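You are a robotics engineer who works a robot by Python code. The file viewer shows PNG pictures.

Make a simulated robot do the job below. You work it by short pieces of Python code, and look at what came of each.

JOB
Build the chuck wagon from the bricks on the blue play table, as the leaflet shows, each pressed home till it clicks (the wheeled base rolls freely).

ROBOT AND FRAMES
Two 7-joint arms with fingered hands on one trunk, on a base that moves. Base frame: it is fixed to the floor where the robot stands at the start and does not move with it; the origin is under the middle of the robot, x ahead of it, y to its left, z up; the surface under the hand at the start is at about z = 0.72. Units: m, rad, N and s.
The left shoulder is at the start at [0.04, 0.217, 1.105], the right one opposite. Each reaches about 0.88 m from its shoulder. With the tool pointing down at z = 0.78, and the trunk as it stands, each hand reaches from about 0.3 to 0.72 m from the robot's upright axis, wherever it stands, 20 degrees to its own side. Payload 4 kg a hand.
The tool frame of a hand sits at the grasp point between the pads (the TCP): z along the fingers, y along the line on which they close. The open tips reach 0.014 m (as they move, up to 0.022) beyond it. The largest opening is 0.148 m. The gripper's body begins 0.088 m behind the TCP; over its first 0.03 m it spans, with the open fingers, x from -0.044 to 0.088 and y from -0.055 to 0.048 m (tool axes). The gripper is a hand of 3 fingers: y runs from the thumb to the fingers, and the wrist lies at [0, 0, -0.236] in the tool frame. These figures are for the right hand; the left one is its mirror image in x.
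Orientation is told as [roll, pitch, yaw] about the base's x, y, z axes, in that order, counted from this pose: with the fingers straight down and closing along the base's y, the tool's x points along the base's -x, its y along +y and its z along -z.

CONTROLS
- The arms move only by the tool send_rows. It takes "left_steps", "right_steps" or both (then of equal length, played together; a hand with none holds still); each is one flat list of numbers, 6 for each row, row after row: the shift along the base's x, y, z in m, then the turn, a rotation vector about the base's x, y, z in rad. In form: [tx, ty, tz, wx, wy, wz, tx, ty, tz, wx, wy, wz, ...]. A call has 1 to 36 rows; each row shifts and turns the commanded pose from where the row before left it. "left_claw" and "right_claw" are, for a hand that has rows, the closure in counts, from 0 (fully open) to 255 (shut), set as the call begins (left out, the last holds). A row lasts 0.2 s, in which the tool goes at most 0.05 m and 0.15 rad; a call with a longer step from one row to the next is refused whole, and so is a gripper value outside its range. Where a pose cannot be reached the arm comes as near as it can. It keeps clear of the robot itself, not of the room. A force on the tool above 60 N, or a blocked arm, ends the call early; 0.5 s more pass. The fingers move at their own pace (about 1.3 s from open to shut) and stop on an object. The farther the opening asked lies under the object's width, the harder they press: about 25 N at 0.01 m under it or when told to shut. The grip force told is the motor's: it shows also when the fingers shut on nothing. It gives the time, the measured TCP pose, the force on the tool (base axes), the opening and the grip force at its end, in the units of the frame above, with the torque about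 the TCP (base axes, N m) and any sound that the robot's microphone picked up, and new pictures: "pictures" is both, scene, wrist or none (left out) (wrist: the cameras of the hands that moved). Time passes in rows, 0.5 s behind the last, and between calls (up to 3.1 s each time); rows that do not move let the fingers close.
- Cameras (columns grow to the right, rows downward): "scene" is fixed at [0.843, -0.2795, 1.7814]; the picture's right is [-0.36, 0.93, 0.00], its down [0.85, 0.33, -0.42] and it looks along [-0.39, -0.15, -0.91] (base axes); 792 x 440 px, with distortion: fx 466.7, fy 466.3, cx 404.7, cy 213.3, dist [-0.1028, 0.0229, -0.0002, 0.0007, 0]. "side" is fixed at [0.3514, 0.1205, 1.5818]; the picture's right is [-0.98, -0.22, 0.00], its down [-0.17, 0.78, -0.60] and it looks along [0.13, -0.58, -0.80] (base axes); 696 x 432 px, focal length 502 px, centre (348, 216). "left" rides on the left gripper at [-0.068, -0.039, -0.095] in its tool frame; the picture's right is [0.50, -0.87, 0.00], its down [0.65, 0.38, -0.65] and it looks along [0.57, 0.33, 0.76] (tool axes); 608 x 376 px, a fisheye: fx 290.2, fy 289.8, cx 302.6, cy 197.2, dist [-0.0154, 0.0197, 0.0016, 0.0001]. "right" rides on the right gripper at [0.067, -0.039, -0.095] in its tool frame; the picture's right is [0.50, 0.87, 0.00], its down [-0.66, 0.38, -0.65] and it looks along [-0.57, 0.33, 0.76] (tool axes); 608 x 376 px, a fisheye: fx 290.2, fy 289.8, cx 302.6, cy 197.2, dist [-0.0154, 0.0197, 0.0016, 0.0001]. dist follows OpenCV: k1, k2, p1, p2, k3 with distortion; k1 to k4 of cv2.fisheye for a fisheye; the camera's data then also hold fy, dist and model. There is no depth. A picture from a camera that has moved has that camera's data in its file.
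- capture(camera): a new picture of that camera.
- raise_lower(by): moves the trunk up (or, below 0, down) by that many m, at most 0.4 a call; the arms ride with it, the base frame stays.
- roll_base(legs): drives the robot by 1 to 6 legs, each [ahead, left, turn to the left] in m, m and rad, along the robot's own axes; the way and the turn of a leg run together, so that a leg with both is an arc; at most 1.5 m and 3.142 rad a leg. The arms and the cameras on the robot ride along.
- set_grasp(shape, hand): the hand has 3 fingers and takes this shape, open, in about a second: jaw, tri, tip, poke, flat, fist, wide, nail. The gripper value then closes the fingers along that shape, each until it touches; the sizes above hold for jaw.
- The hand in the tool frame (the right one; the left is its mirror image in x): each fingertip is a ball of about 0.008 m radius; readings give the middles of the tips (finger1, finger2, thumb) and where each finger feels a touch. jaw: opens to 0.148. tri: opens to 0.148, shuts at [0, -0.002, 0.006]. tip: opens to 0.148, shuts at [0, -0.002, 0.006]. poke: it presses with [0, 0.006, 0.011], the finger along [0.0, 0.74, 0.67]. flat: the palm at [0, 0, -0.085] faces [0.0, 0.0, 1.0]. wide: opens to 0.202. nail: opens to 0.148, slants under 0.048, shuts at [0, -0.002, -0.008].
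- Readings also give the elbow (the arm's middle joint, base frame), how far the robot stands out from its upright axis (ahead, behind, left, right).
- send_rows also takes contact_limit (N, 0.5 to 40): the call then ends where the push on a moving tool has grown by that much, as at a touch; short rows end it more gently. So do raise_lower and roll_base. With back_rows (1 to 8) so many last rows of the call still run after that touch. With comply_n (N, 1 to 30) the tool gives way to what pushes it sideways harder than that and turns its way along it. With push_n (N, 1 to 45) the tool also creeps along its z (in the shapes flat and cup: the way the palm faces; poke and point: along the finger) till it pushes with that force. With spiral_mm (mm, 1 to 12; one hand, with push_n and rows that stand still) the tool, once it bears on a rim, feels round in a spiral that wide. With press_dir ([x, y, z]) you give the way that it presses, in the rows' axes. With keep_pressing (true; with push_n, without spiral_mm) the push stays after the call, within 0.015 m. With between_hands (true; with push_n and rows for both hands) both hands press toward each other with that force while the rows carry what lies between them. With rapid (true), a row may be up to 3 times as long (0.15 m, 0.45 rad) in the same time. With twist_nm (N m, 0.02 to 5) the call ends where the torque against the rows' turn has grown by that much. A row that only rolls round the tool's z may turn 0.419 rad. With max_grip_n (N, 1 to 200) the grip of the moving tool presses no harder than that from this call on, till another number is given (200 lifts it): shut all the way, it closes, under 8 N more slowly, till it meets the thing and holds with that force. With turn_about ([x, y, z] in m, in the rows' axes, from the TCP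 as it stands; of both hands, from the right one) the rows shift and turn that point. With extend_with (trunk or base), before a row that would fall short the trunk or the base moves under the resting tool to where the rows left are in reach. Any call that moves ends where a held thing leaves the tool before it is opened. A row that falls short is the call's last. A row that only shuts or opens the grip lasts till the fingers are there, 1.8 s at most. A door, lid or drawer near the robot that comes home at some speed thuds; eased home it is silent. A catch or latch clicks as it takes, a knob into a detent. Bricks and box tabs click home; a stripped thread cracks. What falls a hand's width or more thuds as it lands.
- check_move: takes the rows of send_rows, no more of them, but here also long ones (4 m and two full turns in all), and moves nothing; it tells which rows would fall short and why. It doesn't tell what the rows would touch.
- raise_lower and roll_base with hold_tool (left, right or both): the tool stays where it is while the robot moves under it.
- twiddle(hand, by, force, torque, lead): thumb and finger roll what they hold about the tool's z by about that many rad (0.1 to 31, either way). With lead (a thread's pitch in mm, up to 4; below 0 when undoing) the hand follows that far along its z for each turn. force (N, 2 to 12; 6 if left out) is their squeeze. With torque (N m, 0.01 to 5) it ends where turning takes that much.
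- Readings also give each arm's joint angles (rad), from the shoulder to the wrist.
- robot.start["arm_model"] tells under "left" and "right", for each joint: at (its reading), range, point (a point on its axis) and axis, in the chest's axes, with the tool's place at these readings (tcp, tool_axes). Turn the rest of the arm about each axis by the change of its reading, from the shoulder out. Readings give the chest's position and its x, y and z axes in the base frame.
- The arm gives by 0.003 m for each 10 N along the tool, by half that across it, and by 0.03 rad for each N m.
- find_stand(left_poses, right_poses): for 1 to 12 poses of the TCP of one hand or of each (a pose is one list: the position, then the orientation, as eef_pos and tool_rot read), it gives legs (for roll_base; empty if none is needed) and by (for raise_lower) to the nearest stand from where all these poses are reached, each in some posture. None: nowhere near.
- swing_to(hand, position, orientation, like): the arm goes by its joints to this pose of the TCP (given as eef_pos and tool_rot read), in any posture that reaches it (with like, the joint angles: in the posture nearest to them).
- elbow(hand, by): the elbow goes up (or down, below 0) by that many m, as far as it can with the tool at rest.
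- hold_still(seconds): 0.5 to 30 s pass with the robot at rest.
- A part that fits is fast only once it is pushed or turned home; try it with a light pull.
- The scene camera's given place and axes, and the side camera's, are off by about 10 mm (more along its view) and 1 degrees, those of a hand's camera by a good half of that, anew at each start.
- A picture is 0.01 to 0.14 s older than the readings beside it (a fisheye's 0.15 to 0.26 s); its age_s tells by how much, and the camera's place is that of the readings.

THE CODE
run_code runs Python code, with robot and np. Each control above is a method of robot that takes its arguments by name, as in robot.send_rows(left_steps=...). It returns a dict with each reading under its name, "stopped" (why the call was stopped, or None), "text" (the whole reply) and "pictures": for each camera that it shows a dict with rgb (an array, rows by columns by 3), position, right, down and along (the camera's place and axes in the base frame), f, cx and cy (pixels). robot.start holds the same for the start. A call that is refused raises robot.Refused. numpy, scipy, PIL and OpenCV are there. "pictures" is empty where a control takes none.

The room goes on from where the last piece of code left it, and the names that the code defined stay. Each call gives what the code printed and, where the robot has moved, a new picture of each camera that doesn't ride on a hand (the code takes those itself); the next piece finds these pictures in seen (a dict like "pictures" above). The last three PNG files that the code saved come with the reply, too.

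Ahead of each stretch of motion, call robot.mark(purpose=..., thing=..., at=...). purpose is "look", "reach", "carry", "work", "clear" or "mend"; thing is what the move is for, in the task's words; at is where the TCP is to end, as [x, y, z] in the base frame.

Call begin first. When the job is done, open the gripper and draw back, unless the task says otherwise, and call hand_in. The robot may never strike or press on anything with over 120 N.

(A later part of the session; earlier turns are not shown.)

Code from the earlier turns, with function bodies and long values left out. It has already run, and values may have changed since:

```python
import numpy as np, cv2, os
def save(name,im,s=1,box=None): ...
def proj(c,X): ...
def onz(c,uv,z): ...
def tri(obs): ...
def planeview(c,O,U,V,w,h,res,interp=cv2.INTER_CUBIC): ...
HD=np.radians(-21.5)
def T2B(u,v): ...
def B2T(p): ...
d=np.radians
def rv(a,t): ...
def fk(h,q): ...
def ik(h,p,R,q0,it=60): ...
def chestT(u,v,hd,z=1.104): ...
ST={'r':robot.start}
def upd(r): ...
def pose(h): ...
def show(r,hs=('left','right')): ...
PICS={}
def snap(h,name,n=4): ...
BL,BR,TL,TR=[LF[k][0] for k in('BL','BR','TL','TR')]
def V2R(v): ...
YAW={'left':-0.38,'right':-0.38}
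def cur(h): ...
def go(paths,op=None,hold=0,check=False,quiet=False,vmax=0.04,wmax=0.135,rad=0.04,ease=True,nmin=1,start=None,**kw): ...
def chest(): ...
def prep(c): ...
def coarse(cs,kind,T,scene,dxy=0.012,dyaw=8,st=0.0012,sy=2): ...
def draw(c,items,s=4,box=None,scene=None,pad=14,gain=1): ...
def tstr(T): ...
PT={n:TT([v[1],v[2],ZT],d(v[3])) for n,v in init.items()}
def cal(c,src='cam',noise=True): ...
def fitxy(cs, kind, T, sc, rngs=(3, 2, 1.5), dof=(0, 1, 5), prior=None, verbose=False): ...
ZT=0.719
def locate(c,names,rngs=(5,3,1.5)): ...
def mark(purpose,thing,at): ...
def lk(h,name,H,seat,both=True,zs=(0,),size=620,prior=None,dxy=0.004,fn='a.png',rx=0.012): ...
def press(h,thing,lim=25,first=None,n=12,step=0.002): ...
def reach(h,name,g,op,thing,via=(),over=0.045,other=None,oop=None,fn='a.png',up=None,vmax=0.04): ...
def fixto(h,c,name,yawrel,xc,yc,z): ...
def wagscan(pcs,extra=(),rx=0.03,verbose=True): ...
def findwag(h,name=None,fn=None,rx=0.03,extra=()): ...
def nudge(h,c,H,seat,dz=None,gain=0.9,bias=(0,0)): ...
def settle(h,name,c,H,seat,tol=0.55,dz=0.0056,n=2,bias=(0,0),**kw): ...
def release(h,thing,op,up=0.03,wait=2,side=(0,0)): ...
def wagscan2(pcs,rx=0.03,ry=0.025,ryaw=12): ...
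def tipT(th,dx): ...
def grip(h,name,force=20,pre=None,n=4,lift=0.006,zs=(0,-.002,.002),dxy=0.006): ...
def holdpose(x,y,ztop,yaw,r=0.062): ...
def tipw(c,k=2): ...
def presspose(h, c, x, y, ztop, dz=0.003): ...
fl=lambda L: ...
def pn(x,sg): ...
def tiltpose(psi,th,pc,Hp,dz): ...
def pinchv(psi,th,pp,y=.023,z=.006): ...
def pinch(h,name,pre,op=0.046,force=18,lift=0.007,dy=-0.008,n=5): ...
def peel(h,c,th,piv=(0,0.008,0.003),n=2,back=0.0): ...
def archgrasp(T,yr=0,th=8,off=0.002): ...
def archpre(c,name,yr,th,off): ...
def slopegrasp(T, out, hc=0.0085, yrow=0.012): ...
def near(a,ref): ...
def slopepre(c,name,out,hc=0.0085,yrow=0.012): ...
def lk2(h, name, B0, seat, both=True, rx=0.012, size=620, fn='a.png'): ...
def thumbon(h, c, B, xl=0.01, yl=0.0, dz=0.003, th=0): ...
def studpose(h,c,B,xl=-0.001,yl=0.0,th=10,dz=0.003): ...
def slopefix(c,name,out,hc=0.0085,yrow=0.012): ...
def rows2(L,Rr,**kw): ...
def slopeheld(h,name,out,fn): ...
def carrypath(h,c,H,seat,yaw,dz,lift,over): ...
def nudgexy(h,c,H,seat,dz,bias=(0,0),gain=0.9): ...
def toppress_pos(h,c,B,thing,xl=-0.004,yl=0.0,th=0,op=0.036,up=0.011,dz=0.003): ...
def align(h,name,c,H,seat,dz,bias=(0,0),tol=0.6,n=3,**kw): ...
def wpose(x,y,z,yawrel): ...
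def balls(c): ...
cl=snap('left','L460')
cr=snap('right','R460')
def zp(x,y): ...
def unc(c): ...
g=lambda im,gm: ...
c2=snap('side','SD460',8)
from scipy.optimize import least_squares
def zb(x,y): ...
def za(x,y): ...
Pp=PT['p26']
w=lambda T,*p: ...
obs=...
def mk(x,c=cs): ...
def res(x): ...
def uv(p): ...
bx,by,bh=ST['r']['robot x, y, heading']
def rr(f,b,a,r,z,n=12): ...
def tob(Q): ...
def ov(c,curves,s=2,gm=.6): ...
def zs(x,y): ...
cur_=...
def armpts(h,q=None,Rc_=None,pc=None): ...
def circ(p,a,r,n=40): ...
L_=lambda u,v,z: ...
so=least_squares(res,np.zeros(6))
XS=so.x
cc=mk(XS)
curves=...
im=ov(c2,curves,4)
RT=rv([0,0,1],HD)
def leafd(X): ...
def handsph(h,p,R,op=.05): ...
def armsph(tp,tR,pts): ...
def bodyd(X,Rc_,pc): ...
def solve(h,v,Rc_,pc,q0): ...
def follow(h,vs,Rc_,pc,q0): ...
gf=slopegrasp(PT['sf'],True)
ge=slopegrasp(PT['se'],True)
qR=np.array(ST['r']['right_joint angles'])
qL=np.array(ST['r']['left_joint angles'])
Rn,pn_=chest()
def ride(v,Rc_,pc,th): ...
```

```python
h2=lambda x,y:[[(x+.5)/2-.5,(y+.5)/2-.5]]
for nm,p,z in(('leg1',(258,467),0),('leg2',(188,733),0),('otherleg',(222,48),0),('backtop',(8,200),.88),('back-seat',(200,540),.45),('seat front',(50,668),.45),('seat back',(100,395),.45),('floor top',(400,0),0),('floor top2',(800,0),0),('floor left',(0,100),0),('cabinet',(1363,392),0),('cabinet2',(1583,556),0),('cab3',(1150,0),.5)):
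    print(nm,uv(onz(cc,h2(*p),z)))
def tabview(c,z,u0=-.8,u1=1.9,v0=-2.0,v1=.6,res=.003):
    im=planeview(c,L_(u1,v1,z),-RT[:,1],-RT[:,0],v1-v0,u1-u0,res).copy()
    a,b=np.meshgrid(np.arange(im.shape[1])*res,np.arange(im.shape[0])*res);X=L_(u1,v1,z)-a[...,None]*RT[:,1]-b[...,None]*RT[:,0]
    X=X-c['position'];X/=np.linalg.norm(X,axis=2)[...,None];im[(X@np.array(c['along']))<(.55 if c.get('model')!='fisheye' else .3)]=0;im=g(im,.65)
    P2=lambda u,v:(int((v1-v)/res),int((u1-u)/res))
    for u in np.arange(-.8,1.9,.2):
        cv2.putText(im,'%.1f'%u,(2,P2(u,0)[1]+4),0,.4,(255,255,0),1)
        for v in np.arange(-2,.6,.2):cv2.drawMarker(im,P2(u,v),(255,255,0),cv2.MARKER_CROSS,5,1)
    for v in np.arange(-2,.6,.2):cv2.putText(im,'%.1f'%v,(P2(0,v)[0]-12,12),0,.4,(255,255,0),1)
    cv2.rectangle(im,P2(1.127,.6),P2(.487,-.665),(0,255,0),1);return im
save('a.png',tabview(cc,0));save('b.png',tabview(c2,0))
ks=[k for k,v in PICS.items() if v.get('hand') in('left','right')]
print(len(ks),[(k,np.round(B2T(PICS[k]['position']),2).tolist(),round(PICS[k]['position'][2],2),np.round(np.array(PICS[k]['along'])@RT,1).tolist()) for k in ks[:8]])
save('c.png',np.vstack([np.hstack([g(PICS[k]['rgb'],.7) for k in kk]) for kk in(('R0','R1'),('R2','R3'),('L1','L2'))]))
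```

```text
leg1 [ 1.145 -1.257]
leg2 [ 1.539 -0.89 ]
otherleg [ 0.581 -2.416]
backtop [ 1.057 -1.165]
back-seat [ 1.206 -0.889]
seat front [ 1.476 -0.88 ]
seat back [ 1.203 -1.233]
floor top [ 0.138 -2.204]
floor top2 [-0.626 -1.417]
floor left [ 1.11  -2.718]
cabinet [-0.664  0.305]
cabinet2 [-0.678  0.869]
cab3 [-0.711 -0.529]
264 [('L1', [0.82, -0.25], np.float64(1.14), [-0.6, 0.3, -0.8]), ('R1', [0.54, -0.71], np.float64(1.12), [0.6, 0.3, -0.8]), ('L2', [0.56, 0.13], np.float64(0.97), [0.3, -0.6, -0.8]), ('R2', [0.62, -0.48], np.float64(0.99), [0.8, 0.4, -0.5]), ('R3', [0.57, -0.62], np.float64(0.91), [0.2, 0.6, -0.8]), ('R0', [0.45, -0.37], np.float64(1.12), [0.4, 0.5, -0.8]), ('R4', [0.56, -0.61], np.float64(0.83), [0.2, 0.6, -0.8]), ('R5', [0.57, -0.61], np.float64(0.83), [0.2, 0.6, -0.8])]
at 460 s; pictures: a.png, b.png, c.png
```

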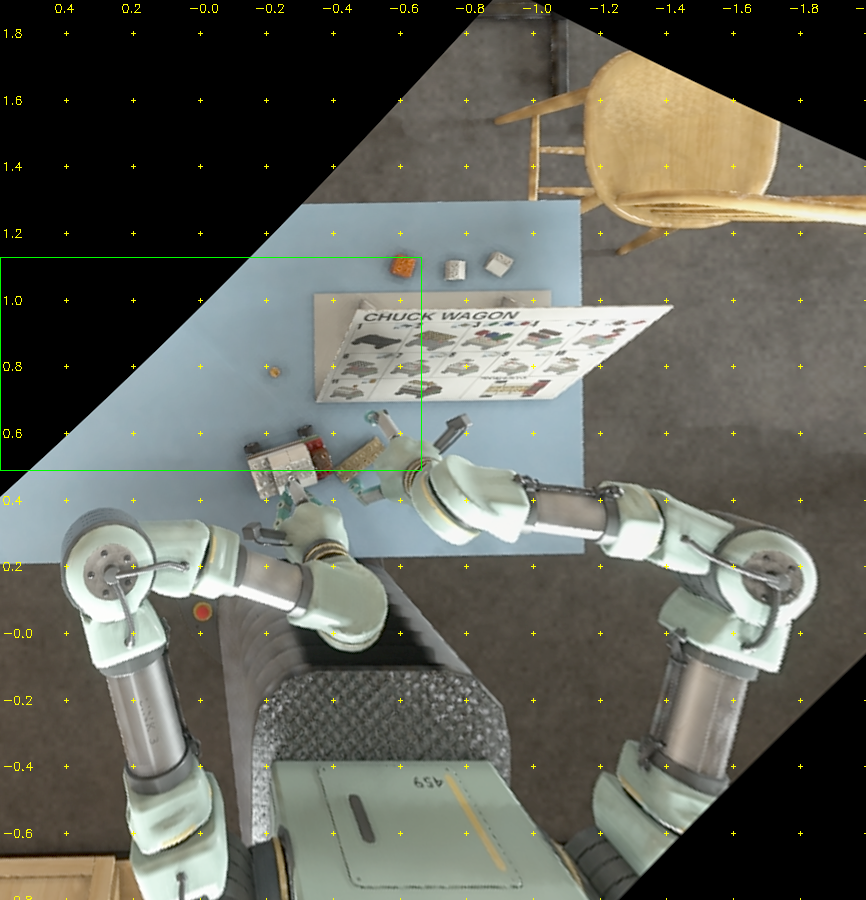

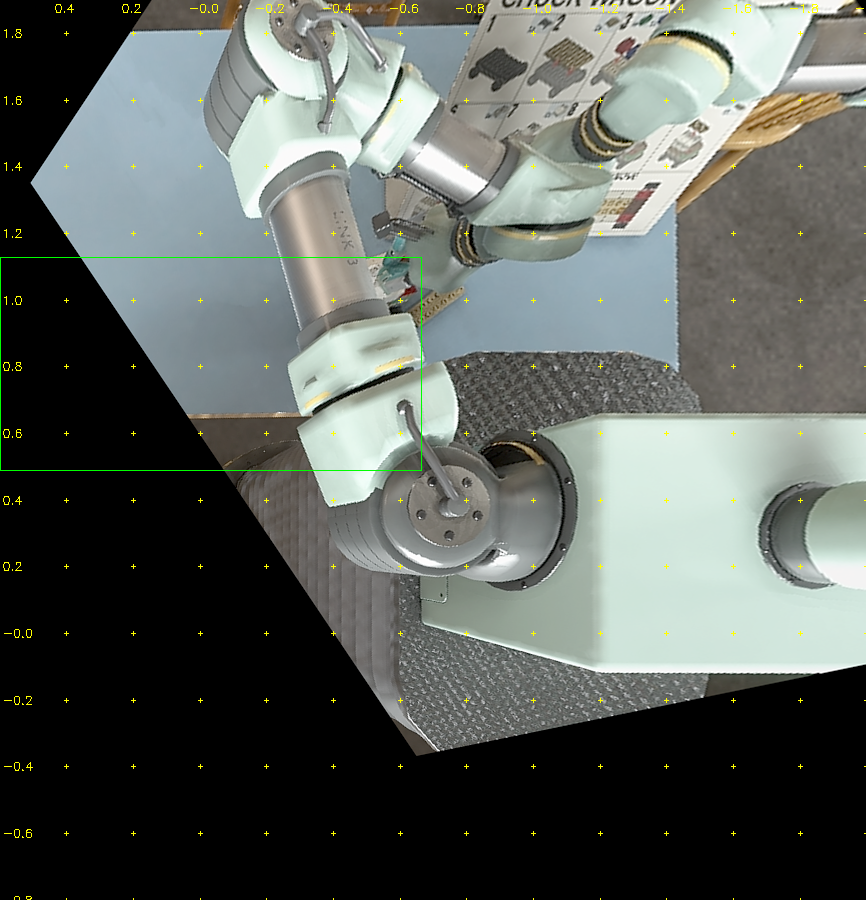

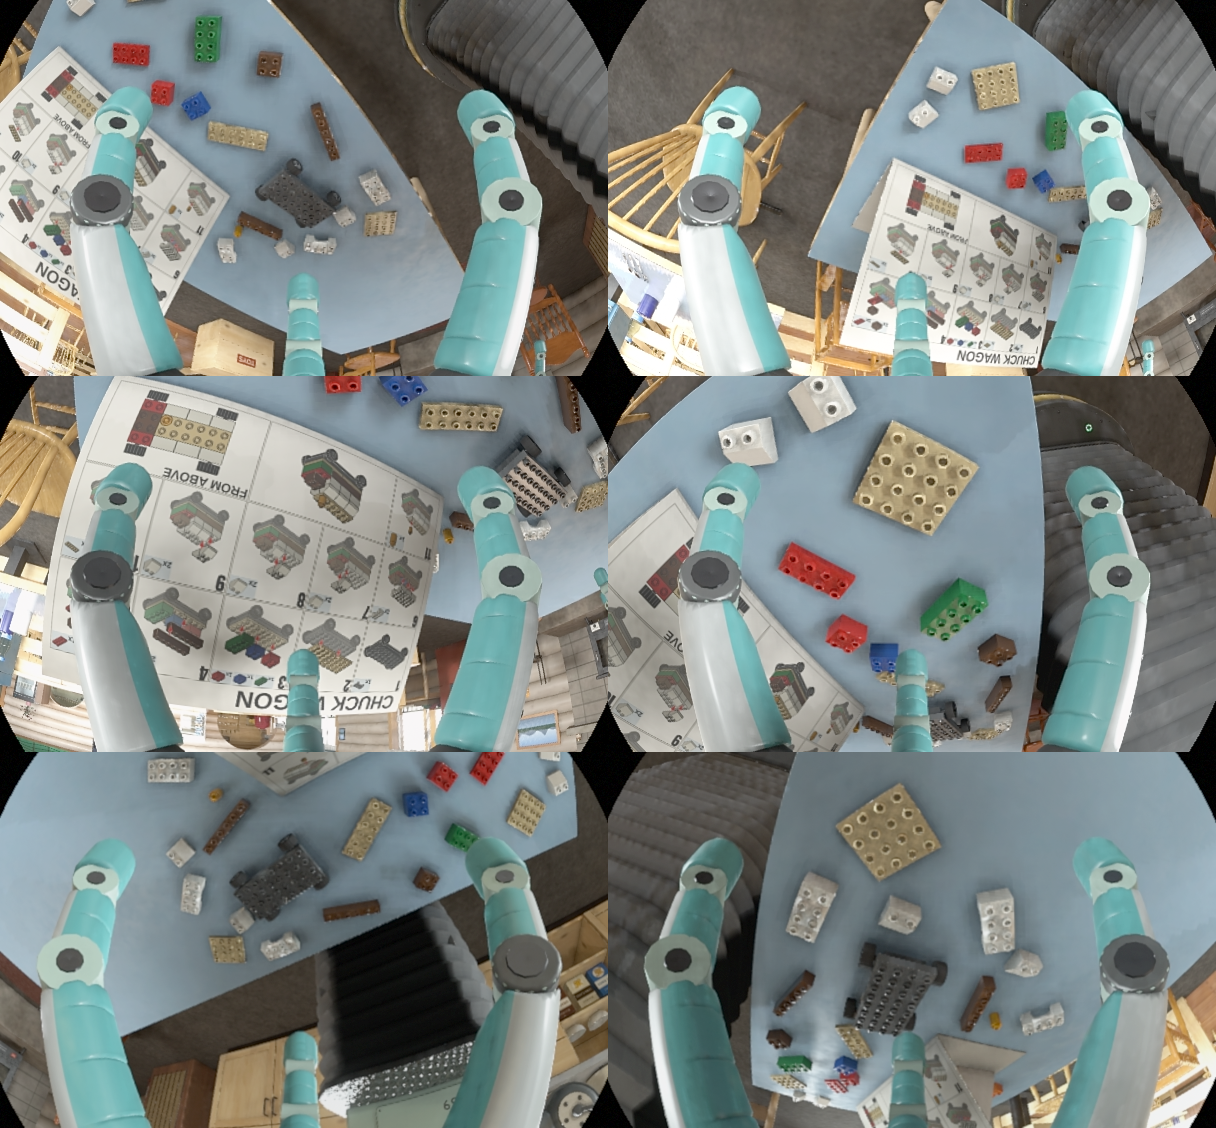

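```python
c_=cal(PICS['R1']) if 'tp' in PICS['R1'] else PICS['R1']
for nm,p,z in(('near leg',(327,3),0),('far leg',(252,148),0),('chair leg a',(123,68),0),('chair leg b',(197,103),0),('chair leg c',(156,238),0)):print(nm,uv(onz(c_,[p],z)))
save('a.png',g(c_['rgb'],.7),3,(0,0,400,330))
def swivel(h,v,Rc_,pc,q,dq=0.08,n=14):
    out=[]
    for sg in(1,-1):
        qq=q.copy();prev=None
        for k in range(n):
            tp,tR,pts,axs=fk(h,qq);J=np.r_[np.cross(axs,tp-pts).T,axs.T];nv=np.linalg.svd(J)[2][-1]
            nv=nv*(np.sign(nv@prev) if prev is not None else sg);prev=nv
            o=solve(h,v,Rc_,pc,qq+dq*nv);qq=o[0]
            if o[1]<.002:out.append((o[2][2],o[3],o[4],qq))
    return sorted(out,key=lambda t:t[0])
for th in(30,45,60,75):
    v0=-.667-.028-(.14*np.sin(d(th))+.085*np.cos(d(th))+.07)
    for u0 in(.74,.80):
        for z in(1.2,1.27):
            Rc_,pc=chestT(u0,v0,HD+d(th),z);out=[]
            for h,g_,q0 in(('left',gf,qL),('right',ge,qR)):
                s0=ride(cur(h),Rc_,pc,th)
                o=follow(h,[s0,g_+[0,0,.25,0,0,0],g_],Rc_,pc,q0);sw=swivel(h,g_,Rc_,pc,o[0])
                out.append('%s e%.3f d%.3f cl %.3f elz %.2f q7 %.1f|'%(h[0],o[1],np.linalg.norm(g_[:3]+[0,0,.236]-(pc+Rc_@[.036,.214*(1 if h=='left' else -1),0])),o[3],o[2][2],o[0][6])+' '.join('%.2f:%d/%d'%(a,b*1e3,c*1e3) for a,b,c,_ in sw[::6]))
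            print(th,u0,round(v0,3),z,'\n   ',out[0],'\n   ',out[1])
```

```text
near leg [ 0.535 -0.613]
far leg [ 1.242 -0.571]
chair leg a [ 1.13  -1.269]
chair leg b [ 1.147 -0.882]
chair leg c [ 2.179 -0.878]
30 0.74 -0.909 1.2 
    l e0.000 d0.475 cl 0.014 elz 1.15 q7 -1.3|1.06:-11/186 1.10:0/192 1.14:10/195 1.19:21/194 1.21:27/190 
    r e0.043 d0.618 cl 0.076 elz 1.07 q7 -1.2|
30 0.74 -0.909 1.27 
    l e0.000 d0.510 cl 0.020 elz 1.18 q7 -1.3|1.09:-2/171 1.13:8/175 1.17:16/176 1.21:27/171 1.22:29/167 
    r e0.113 d0.645 cl 0.103 elz 1.08 q7 -1.4|
30 0.8 -0.909 1.2 
    l e0.000 d0.435 cl 0.016 elz 1.16 q7 -1.3|1.07:-7/209 1.11:3/214 1.15:13/215 1.19:24/213 1.20:27/211 
    r e0.069 d0.608 cl 0.095 elz 1.04 q7 -1.2|
30 0.8 -0.909 1.27 
    l e0.000 d0.473 cl 0.023 elz 1.19 q7 -1.2|1.11:2/195 1.14:11/197 1.18:19/197 1.22:29/190 1.22:30/188 
    r e0.120 d0.636 cl 0.116 elz 1.06 q7 -1.3|
45 0.74 -0.924 1.2 
    l e0.000 d0.534 cl 0.009 elz 1.14 q7 -1.6|1.04:-16/127 1.08:-5/135 1.12:5/140 1.17:15/141 1.20:23/136 
    r e0.000 d0.586 cl 0.053 elz 1.10 q7 -0.9|1.02:49/9 1.06:51/22 1.09:52/32 1.13:52/40 1.16:51/43
45 0.74 -0.924 1.27 
    l e0.000 d0.566 cl 0.013 elz 1.16 q7 -1.7|1.08:-6/108 1.11:3/115 1.15:10/118 1.19:19/115 1.21:25/110 
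    r e0.000 d0.615 cl 0.050 elz 1.12 q7 -1.0|1.06:46/-16 1.09:48/-5 1.11:49/1 1.14:49/5 1.17:49/6
45 0.8 -0.924 1.2 
    l e0.000 d0.493 cl 0.011 elz 1.15 q7 -1.5|1.05:-15/155 1.09:-3/162 1.13:8/166 1.18:19/165 1.21:26/161 
    r e0.000 d0.580 cl 0.055 elz 1.10 q7 -0.8|1.02:52/-6 1.05:54/6 1.09:55/17 1.13:55/27 1.16:54/32
45 0.8 -0.924 1.27 
    l e0.000 d0.527 cl 0.017 elz 1.17 q7 -1.5|1.08:-5/139 1.12:5/144 1.16:13/146 1.20:24/141 1.22:27/136 
    r e0.000 d0.609 cl 0.053 elz 1.12 q7 -0.9|1.06:50/-32 1.08:51/-19 1.11:52/-11 1.15:52/-6
60 0.74 -0.929 1.2 
    l e0.000 d0.590 cl 0.005 elz 1.12 q7 -1.9|1.04:-16/58 1.07:-7/68 1.11:2/74 1.14:10/77 1.17:16/75 
    r e0.000 d0.540 cl 0.057 elz 1.11 q7 -0.7|1.02:54/70 1.05:56/81 1.10:57/89 1.15:56/94 1.18:55/94
60 0.74 -0.929 1.27 
    l e0.000 d0.618 cl 0.009 elz 1.14 q7 -2.1|1.08:-5/31 1.10:1/39 1.13:7/43 1.15:13/43 1.17:17/40 
    r e0.000 d0.571 cl 0.056 elz 1.13 q7 -0.7|1.05:52/49 1.08:54/61 1.12:55/66 1.16:55/68 1.19:54/65
60 0.8 -0.929 1.2 
    l e0.000 d0.548 cl 0.008 elz 1.13 q7 -1.8|1.04:-17/93 1.08:-6/102 1.12:4/108 1.16:14/109 1.20:22/106 
    r e0.000 d0.537 cl 0.060 elz 1.11 q7 -0.6|1.01:57/50 1.05:58/62 1.09:59/71 1.14:59/77 1.18:57/78
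60 0.8 -0.929 1.27 
    l e0.000 d0.578 cl 0.012 elz 1.15 q7 -1.8|1.07:-7/72 1.11:1/80 1.14:9/83 1.18:18/81 1.20:24/77 
    r e0.000 d0.568 cl 0.058 elz 1.13 q7 -0.6|1.05:55/29 1.08:56/42 1.12:57/48 1.16:57/50 1.19:56/48
75 0.74 -0.922 1.2 
    l e0.013 d0.637 cl -0.004 elz 1.09 q7 -2.4|1.06:-8/-17 1.07:-4/-10 
    r e0.000 d0.483 cl 0.061 elz 1.12 q7 -0.4|1.02:58/133 1.06:60/142 1.10:61/148 1.16:60/151 1.20:58/148
75 0.74 -0.922 1.27 
    l e0.123 d0.663 cl -0.009 elz 1.13 q7 -2.3| 
    r e0.000 d0.517 cl 0.060 elz 1.14 q7 -0.4|1.05:57/116 1.09:58/126 1.13:59/129 1.18:59/128 1.21:57/123
75 0.8 -0.922 1.2 
    l e0.000 d0.595 cl 0.005 elz 1.12 q7 -2.1|1.04:-16/25 1.07:-7/35 1.11:1/43 1.14:10/47 1.17:16/48 
    r e0.000 d0.480 cl 0.063 elz 1.11 q7 -0.3|1.01:61/111 1.05:62/121 1.10:63/128 1.15:62/131 1.20:60/129
75 0.8 -0.922 1.27 
    l e0.000 d0.623 cl 0.010 elz 1.13 q7 -2.2|1.08:-4/-3 1.10:1/4 1.12:8/8 1.15:13/10 1.16:17/9 
    r e0.000 d0.515 cl 0.062 elz 1.14 q7 -0.3|1.04:59/94 1.08:61/105 1.12:61/109 1.17:61/108 1.21:59/103
at 460 s; pictures: a.png
```

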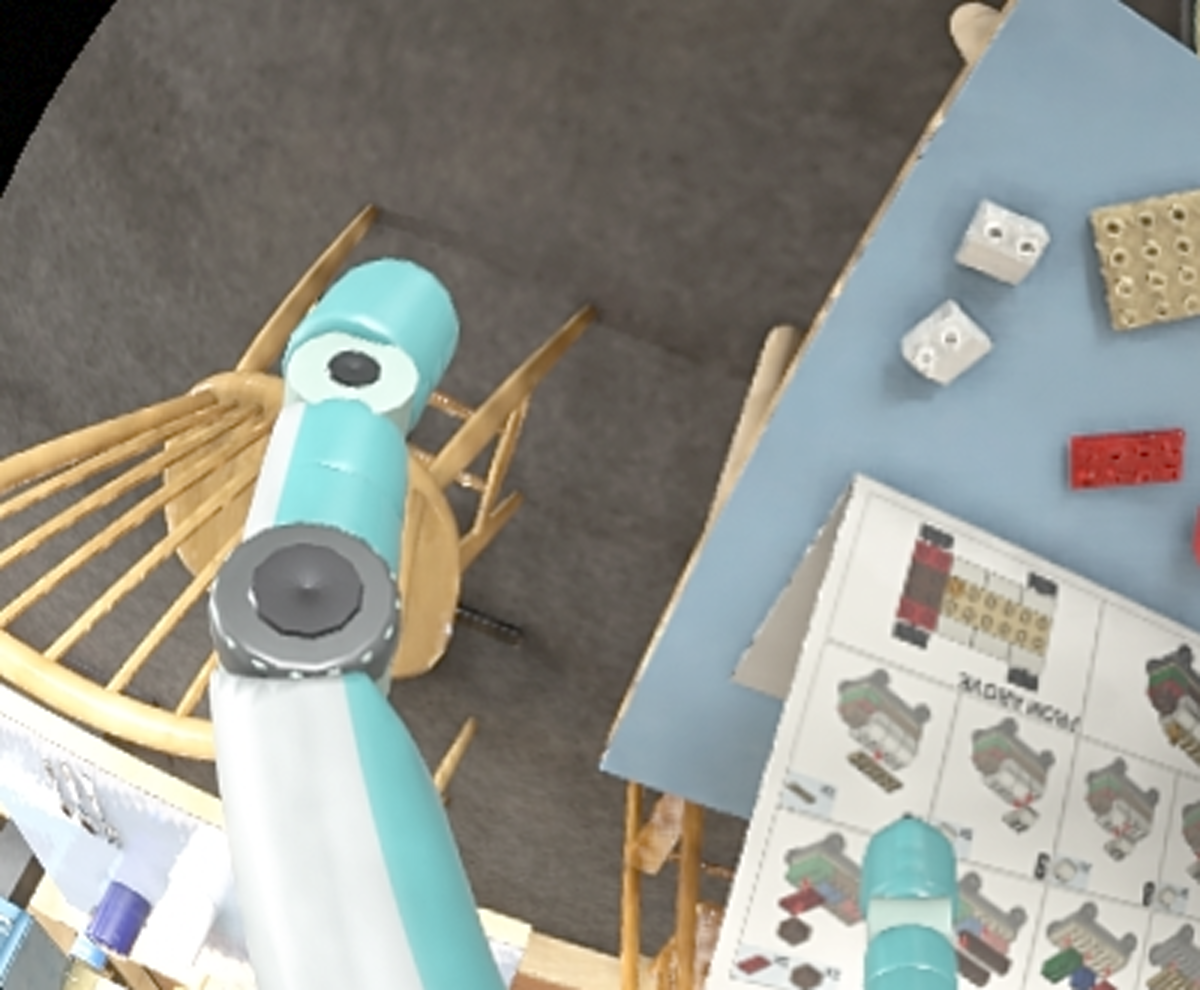

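```python
TH=52;U0,V0,ZC=0.79,-0.935,1.24
Rf,pf=chestT(U0,V0,HD+d(TH),ZC);Rn,pn_=chest();dzT=ZC-pn_[2]
def back(v):
    v=v.copy();v[:3]=Rn@Rf.T@(v[:3]-pf)+pn_;v[3]-=d(TH);return v
wL=np.r_[L_(.87,-.38,1.05),gf[3],0,0];wR=np.r_[L_(1.035,-.545,1.05),ge[3],0,0]
aL,aR=back(wL),back(wR);print(np.round(aL,3),uv(aL),np.round(aR,3),uv(aR),dzT)
cL,cR=cur('left'),cur('right')
P_={'left':[cL+[0,0.02,0.04,-0.1,0.1,0.1],aL],'right':[cR+[0,0,0.05,0.3,0,0],aR]}
go(P_,check=True)
for h in P_:
    o=follow(h,[cur(h)]+P_[h],Rn,pn_,np.array(ST['r'][h+'_joint angles']));print(h,np.round(o[0],2),o[1:])
# base path
def twist(a,b):
    dth=d(b[2]-a[2]);e=rv([0,0,1],-d(a[2]))[:2,:2]@(np.array(b[:2])-a[:2])
    if abs(dth)<1e-6:return [e[0],e[1],0.]
    V=np.array([[np.sin(dth),-(1-np.cos(dth))],[1-np.cos(dth),np.sin(dth)]])/dth;x=np.linalg.solve(V,e);return [x[0],x[1],dth]
def basenow():
    x,y,hh=ST['r']['robot x, y, heading'];return np.r_[B2T([x,y]),np.degrees(hh-HD)]
def sim(a,legs):
    p=np.array(a,float);out=[]
    for l in legs:
        for k in range(60):
            p[:2]+=rv([0,0,1],d(p[2])+l[2]/120)[:2,:2]@np.array(l[:2])/60;p[2]+=np.degrees(l[2])/60
            Q=rr(.21,.21,.155,.07,0,6)[:,:2]@rv([0,0,1],d(p[2]))[:2,:2].T+p[:2]
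            dt=np.hypot(np.maximum(np.maximum(.485-Q[:,0],Q[:,0]-1.13),0),np.maximum(-.667-Q[:,1],0)).min()
            out.append([*p,dt,np.hypot(*(p[:2]-[.535,-.613]))-.301,np.hypot(*(p[:2]-[1.147,-.882]))-.29])
    return np.array(out)
way=[basenow(),(0.17,-0.72,0),(0.52,-0.98,TH),(U0,V0,TH)];legs=[twist(np.array(a),np.array(b)) for a,b in zip(way[:-1],way[1:])]
print(np.round(legs,3));print(np.round(sim(way[0],legs)[9::10],3))
```

```text
[ 0.722 -0.201  0.973 -1.26   0.     0.   ] [0.746 0.077] [ 0.609 -0.406  0.973  2.894  0.     0.   ] [ 0.716 -0.154] 0.07519999999999993
23 rows: every row is in reach
left fingertips at the last pose, as now bent (base frame): [[0.726, -0.207, 0.966], [0.723, -0.197, 0.965], [0.716, -0.204, 0.966]]
right fingertips at the last pose, as now bent (base frame): [[0.649, -0.446, 0.967], [0.552, -0.421, 0.967], [0.622, -0.349, 0.967]]
left [ 2.05  0.81 -2.14  1.8  -1.75  1.55 -2.04] (np.float64(8.71990270917978e-06), array([0.60817538, 0.04535763, 1.27399252]), np.float64(0.37622263465924527), np.float64(0.22141842044863658))
right [ 1.81  0.1  -1.76  1.6  -1.84  1.68 -0.76] (np.float64(5.7701090653503694e-06), array([ 0.45311929, -0.63374393,  1.24781244]), np.float64(0.2763878385194906), np.float64(0.1416273219625695))
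[[-0.083 -0.521  0.003]
 [ 0.208 -0.401  0.908]
 [ 0.202 -0.185  0.   ]]
[[ 0.24  -0.286 -0.132  0.035  0.139  0.795]
 [ 0.226 -0.373 -0.105  0.049  0.091  0.763]
 [ 0.212 -0.46  -0.079  0.063  0.057  0.736]
 [ 0.198 -0.546 -0.053  0.077  0.043  0.717]
 [ 0.184 -0.633 -0.026  0.091  0.051  0.705]
 [ 0.17  -0.72  -0.     0.105  0.079  0.7  ]
 [ 0.21  -0.784  8.667  0.081  0.067  0.653]
 [ 0.258 -0.841 17.333  0.06   0.058  0.6  ]
 [ 0.315 -0.89  26.     0.048  0.053  0.542]
 [ 0.379 -0.931 34.667  0.051  0.053  0.48 ]
 [ 0.447 -0.961 43.333  0.066  0.057  0.414]
 [ 0.52  -0.98  52.     0.08   0.066  0.345]
 [ 0.565 -0.973 52.     0.073  0.06   0.299]
 [ 0.61  -0.965 52.     0.065  0.059  0.253]
 [ 0.655 -0.958 52.     0.058  0.064  0.208]
 [ 0.7   -0.95  52.     0.05   0.074  0.162]
 [ 0.745 -0.943 52.     0.043  0.09   0.117]
 [ 0.79  -0.935 52.     0.035  0.11   0.071]]
at 460 s; pictures: scene, side
```

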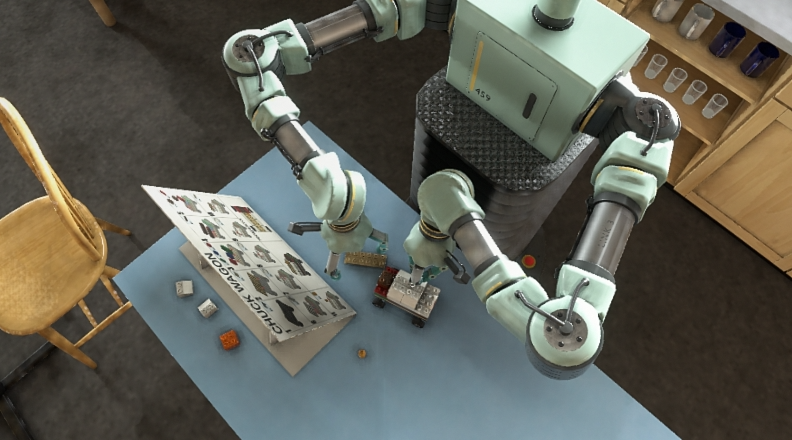

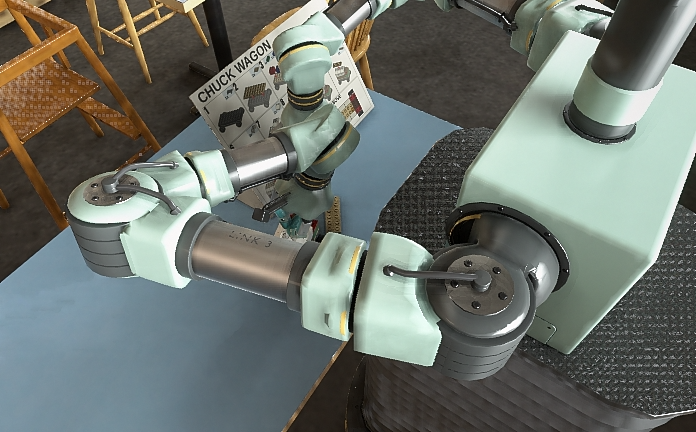

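```python
mark('reach','white slopes behind the leaflet',ge)
r=go(P_,op={'left':0.048,'right':0.048},rad=0.03)
r=upd(robot.raise_lower(by=float(ZC-chest()[1][2])));show(r,['left','right']);print(chest()[1])
assert min(pose('left')[0][2],pose('right')[0][2])>1.035 and not r['stopped']
r=upd(robot.roll_base(legs=[[float(x) for x in l] for l in legs]));show(r,['left','right'])
YAW['left']+=d(TH);YAW['right']+=d(TH)
print(basenow(),chest()[1],[l for l in r['text'].split('\n') if l.startswith(('heard','stopped'))])
print(np.round(cur('left'),3),uv(cur('left')),np.round(cur('right'),3),uv(cur('right')))
cl=snap('left','Lb1');cr=snap('right','Rb1')
save('b.png',np.vstack([draw(prep(cal(c_)),[('slope',PT['se']),('slope',PT['sf'])],2,(0,0,608,376)) for c_ in(cl,cr)]))
```

```text
t=465.9 stopped=None
  left p [ 0.7231 -0.2023  0.9725] rot [ -0.3  -0.2 -71.9] F [-0.6, -0.2, -0.8] open 0.0476 gf 0.1 q [ 2.04  0.82 -2.11  1.82 -1.77  1.57 -2.03]
  right p [ 0.6083 -0.4049  0.9722] rot [  0.1   0.  165.9] F [1.0, -0.2, -0.2] open 0.0473 gf 0.0 q [ 1.82  0.1  -1.76  1.62 -1.84  1.68 -0.74]
   miss mm [ 1.1 -1.1 -0.1] deg [ 0.27 -0.25  0.22]
   miss mm [-1.2  0.7 -0.5] deg [ 0.1  -0.11  0.03]
t=467.5 stopped=None
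  left p [ 0.7218 -0.2021  1.0472] rot [ -0.3  -0.1 -71.9] F [0.3, 0.5, -0.9] open 0.0476 gf 0.0 q [ 2.04  0.82 -2.13  1.82 -1.76  1.55 -2.02]
  right p [ 0.6101 -0.4058  1.0467] rot [  0.1  -0.1 165.8] F [-0.5, -0.2, 0.8] open 0.0473 gf 0.0 q [ 1.81  0.1  -1.75  1.62 -1.86  1.68 -0.74]
[ 0.1726 -0.2798  1.2447]
t=475.3 stopped=None
  left p [ 0.6691 -0.6814  1.0482] rot [ -0.2  -0.4 -20.2] F [-0.4, -0.3, 0.8] open 0.0476 gf 0.1 q [ 2.04  0.82 -2.13  1.82 -1.76  1.55 -2.02]
  right p [ 0.7597 -0.8956  1.0471] rot [   0.2   -0.1 -142.3] F [-0.1, 0.8, -0.3] open 0.0473 gf 0.0 q [ 1.81  0.1  -1.75  1.62 -1.86  1.69 -0.74]
[ 0.78992973 -0.94451117 51.6948758 ] [ 0.3905 -1.1622  1.2447] []
[ 0.669 -0.681  1.048 -0.353 -0.005 -0.006] [ 0.872 -0.389] [ 0.76  -0.896  1.047  3.799 -0.004 -0.001] [ 1.035 -0.555]
at 475 s; pictures: scene, side, b.png
```

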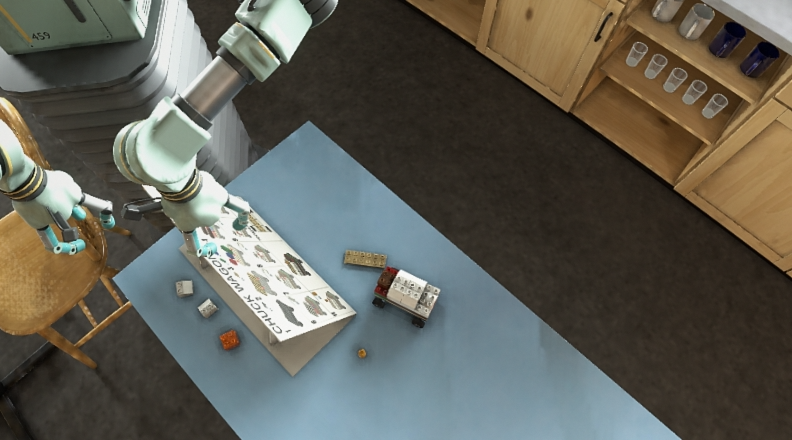

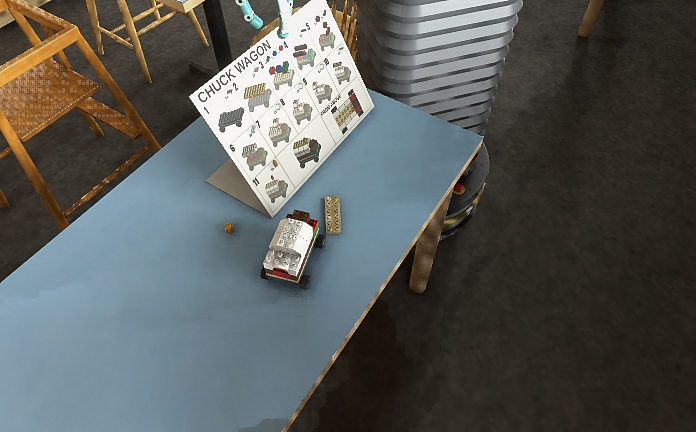

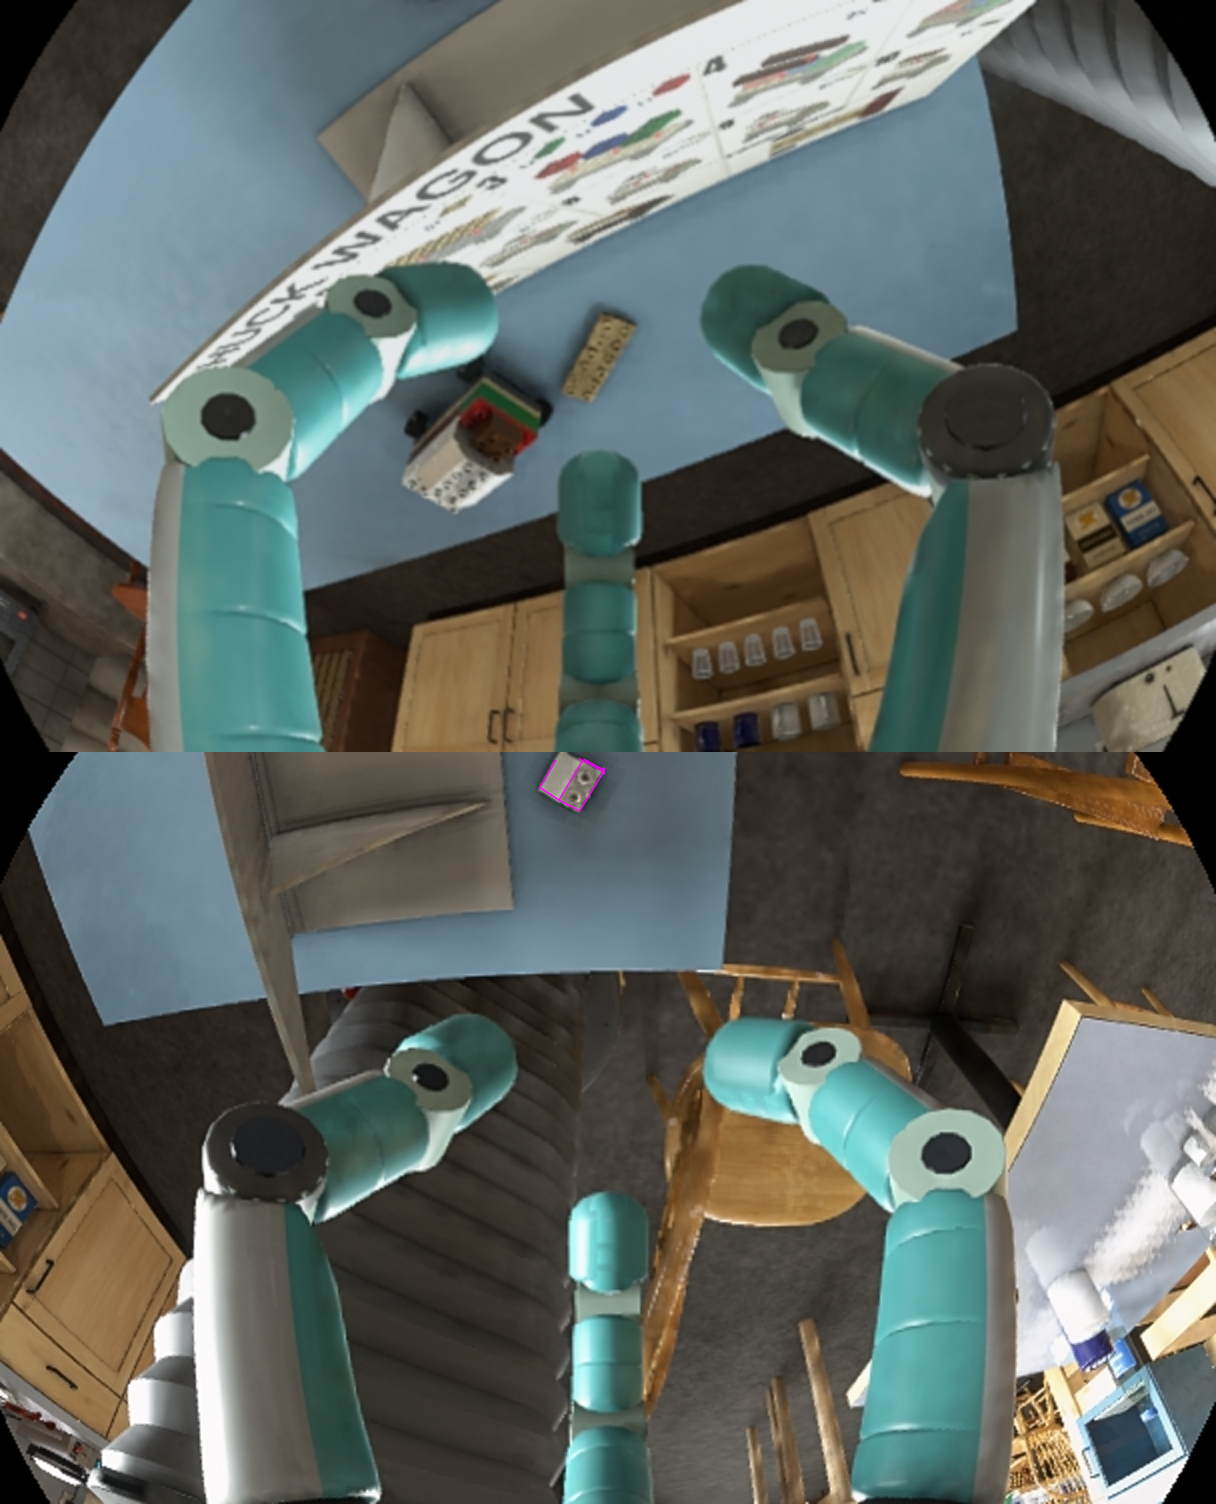

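```python
old=PT['se'].copy();locate(cr,['se']);print(tstr(old),tstr(PT['se']))
ln=lambda a,b,n=60:np.linspace(L_(*a),L_(*b),n)
curves=[(ln((.9205,-.19,.977),(.9215,-.61,.977)),(255,0,0)),(ln((.772,-.19,.72),(.9205,-.19,.977)),(255,0,0)),(ln((.773,-.61,.72),(.9215,-.61,.977)),(255,0,0)),(ln((.954,-.522,.72),(.90,-.522,.935)),(0,255,0)),(ln((.948,-.271,.72),(.90,-.271,.935)),(0,255,0)),(ln((.966,-.606,.721),(.96,-.187,.721)),(0,255,255)),(ln((1.127,-.664,.719),(.487,-.664,.719)),(255,255,0))]
save('a.png',np.vstack([ov(cal(cl),curves,gm=.8),ov(cal(cr),curves,gm=.8)]))
print('TL',[ (np.round(B2T(X),4),round(X[2],4),e) for X,e in [tri([(cal(cl),[152/2,401/2]),(cc,zb(722,725))])]])
print('TR',[ (np.round(B2T(X),4),round(X[2],4),e) for X,e in [tri([(cal(cr),[308/2,(1090-752)/2]),(cc,zb(167,102))])]])
```

```text
Traceback (most recent call last):
  File "code192", line 1, in <module>
    old=PT['se'].copy();locate(cr,['se']);print(tstr(old),tstr(PT['se']))
                        ~~~~~~^^^^^^^^^^^
ValueError: need at least one array to concatenate
at 475 s; pictures: none, as the robot has not moved
```

```python
PT['se']=old.copy()
ln=lambda a,b,n=60:np.linspace(L_(*a),L_(*b),n)
curves=[(ln((.9205,-.19,.977),(.9215,-.61,.977)),(255,0,0)),(ln((.772,-.19,.72),(.9205,-.19,.977)),(255,0,0)),(ln((.773,-.61,.72),(.9215,-.61,.977)),(255,0,0)),(ln((.954,-.522,.72),(.90,-.522,.935)),(0,255,0)),(ln((.948,-.271,.72),(.90,-.271,.935)),(0,255,0)),(ln((.966,-.606,.721),(.96,-.187,.721)),(0,255,255)),(ln((1.127,-.664,.719),(.487,-.664,.719)),(255,255,0))]
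save('a.png',np.vstack([ov(cal(cl),curves,gm=.8),ov(cal(cr),curves,gm=.8)]))
print('TL',[ (np.round(B2T(X),4),round(X[2],4),e) for X,e in [tri([(cal(cl),[152/2,401/2]),(cc,zb(722,725))])]])
print('TR',[ (np.round(B2T(X),4),round(X[2],4),e) for X,e in [tri([(cal(cr),[308/2,(1090-752)/2]),(cc,zb(167,102))])]])
save('b.png',draw(prep(cal(cr)),[('slope',PT['se'])],10,(260,0,315,40)))
```

```text
TL [(array([ 0.9166, -0.1885]), np.float64(0.984), [array([-0.6, -0.5]), array([ 0.3, -0.3])])]
TR [(array([ 0.9238, -0.5931]), np.float64(0.9861), [array([-1.1, 11. ]), array([2.6, 3.6])])]
at 475 s; pictures: a.png, b.png
```

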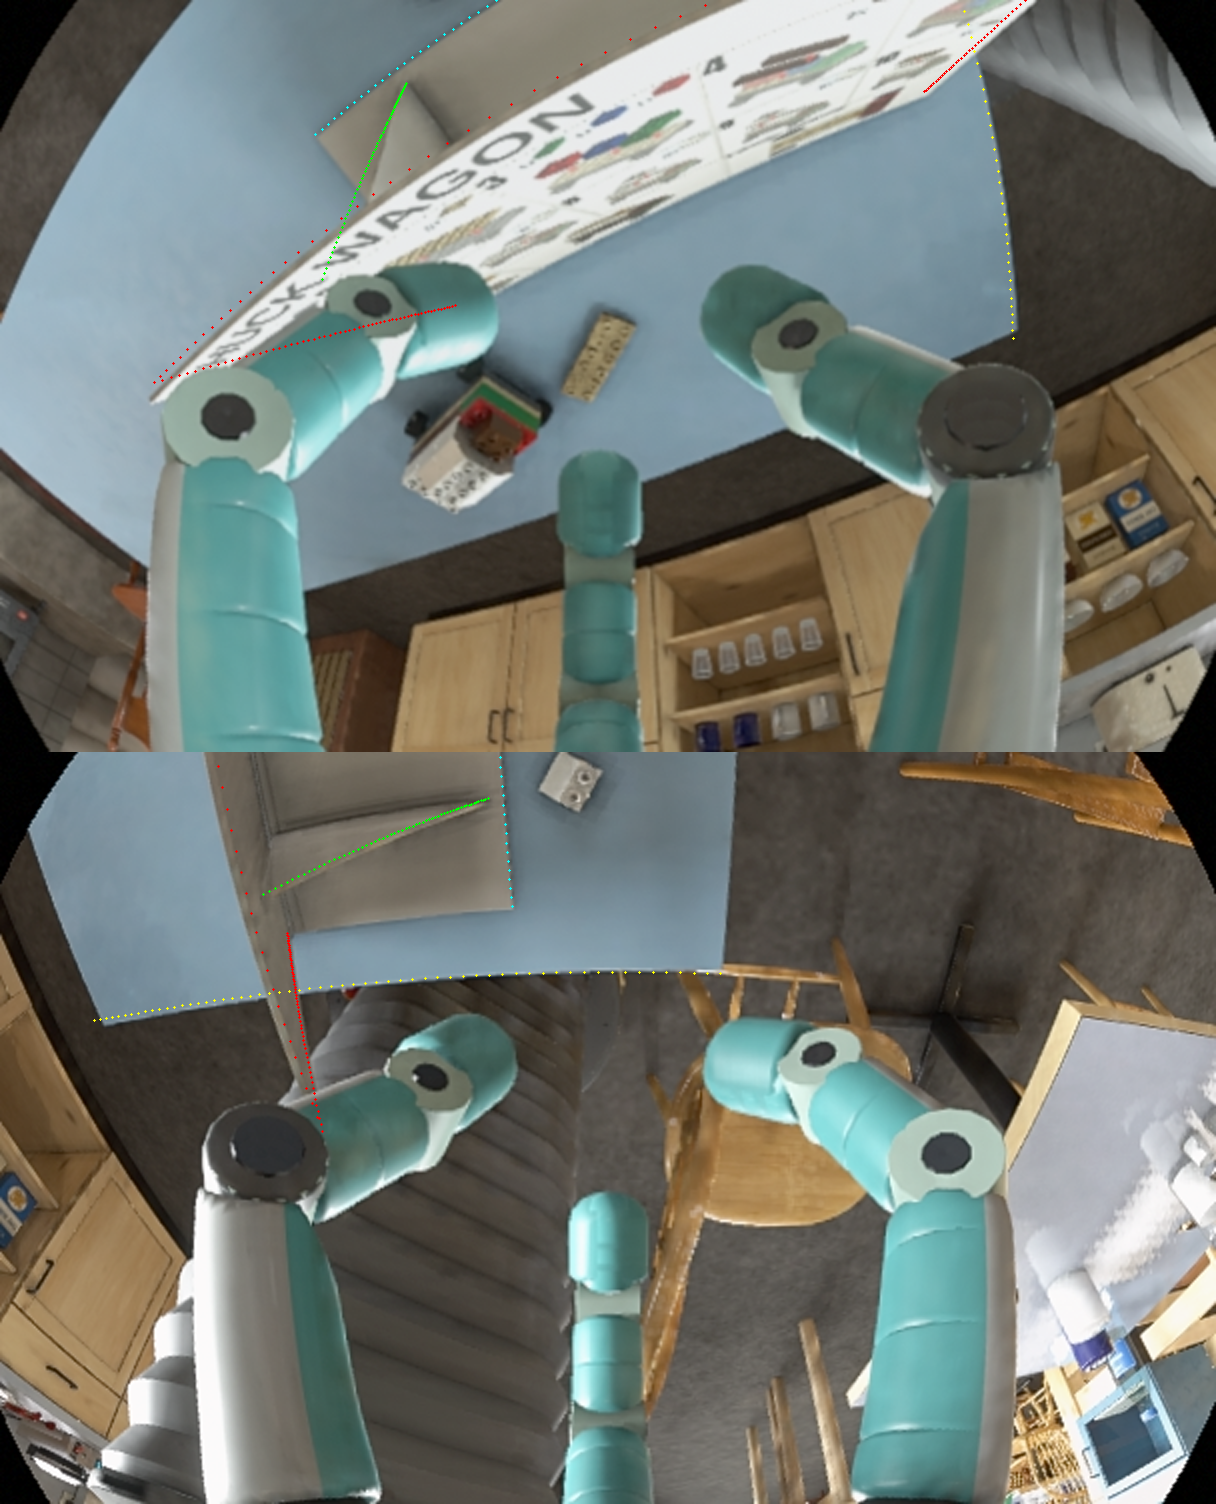

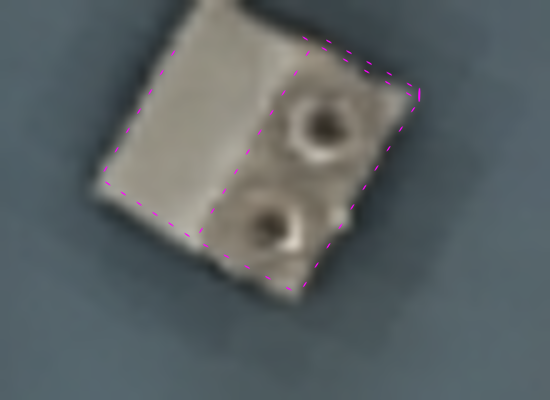

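```python
def armclear(h):
    tp,tR,pts,axs=armpts(h);p,R=pose(h);pts=pts+(p-tp);X,r_=armsph(p,R,pts);X2,r2=handsph(h,p,R)
    print(h,'leaflet clearance arm %.0f hand %.0f'%((leafd(X)-r_).min()*1e3,(leafd(X2)-r2).min()*1e3),'elbow',uv(pts[3]),round(pts[3][2],3),'chest z',round(chest()[1][2],3))
Rn,pn_=chest();ge=slopegrasp(PT['se'],True);ge[3]=near(ge[3],YAW['right'])
via=ge+np.r_[L_(.012,-.008,.09),0,0,0];end=ge+[0,0,.009,0,0,0]
o=follow('right',[cur('right'),via,end],Rn,pn_,np.array(ST['r']['right_joint angles']));print(np.round(o[0],2),o[1:],uv(o[2]))
rc=go({'right':[via,end]},check=True)
if 'every row is in reach' in rc['text']:
    mark('reach','white slope',ge)
    r=go({'right':[via,end]},rad=0.04);armclear('right')
    c=snap('right','se_r');old=PT['se'].copy();cc_=locate(c,['se']);print(tstr(old),tstr(PT['se']))
    pre,Hm=slopefix(c,'se',True)
    save('a.png',draw(cc_,[('slope',PT['se'])],3,(130,40,480,320),gain=1.2))
```

```text
[ 1.25 -0.15 -1.96  1.02 -2.06  1.32 -0.81] (np.float64(7.491349439215221e-06), array([ 0.77721786, -1.09160492,  1.12127096]), np.float64(0.05706770553128459), np.float64(0.025870343955427727)) [ 1.123 -0.731]
9 rows: every row is in reach
right fingertips at the last pose, as now bent (base frame): [[0.785, -0.839, 0.757], [0.742, -0.873, 0.757], [0.734, -0.818, 0.757]]
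t=477.6 stopped=None
  right p [ 0.7555 -0.8428  0.7618] rot [  -0.1    0.1 -142. ] F [-0.3, -0.1, 0.5] open 0.0475 gf 0.2 q [ 1.26 -0.15 -1.98  1.05 -2.05  1.31 -0.78]
   miss mm [ 2.6 -0.4  0.1] deg [ 0.2   0.08 -0.01]
right leaflet clearance arm 60 hand 29 elbow [ 1.13  -0.727] 1.123 chest z 1.245
nz [ 0.5 -0.2 -1.4 -0.2  0.6 -1.3]
se moved [0.  0.1] 1.8 88 98 0.21 | in tool [-1.6  2.5 43.8] yaw -91.6 tilt [ 0. -0.]
[ 755.4 -845.5  719. ] yaw 127.8 tilt [0. 0.] [ 755.2 -845.6  719. ] yaw 129.7 tilt [0. 0.]
se free fit [-1.9  2.7 44.5] yaw -91.4 tilt [-0.4  0.1] 90 98 0.13
  pre [ -2.3  -0.  -10.4   0.    0.   27.5]
at 478 s; pictures: scene, side, a.png
```

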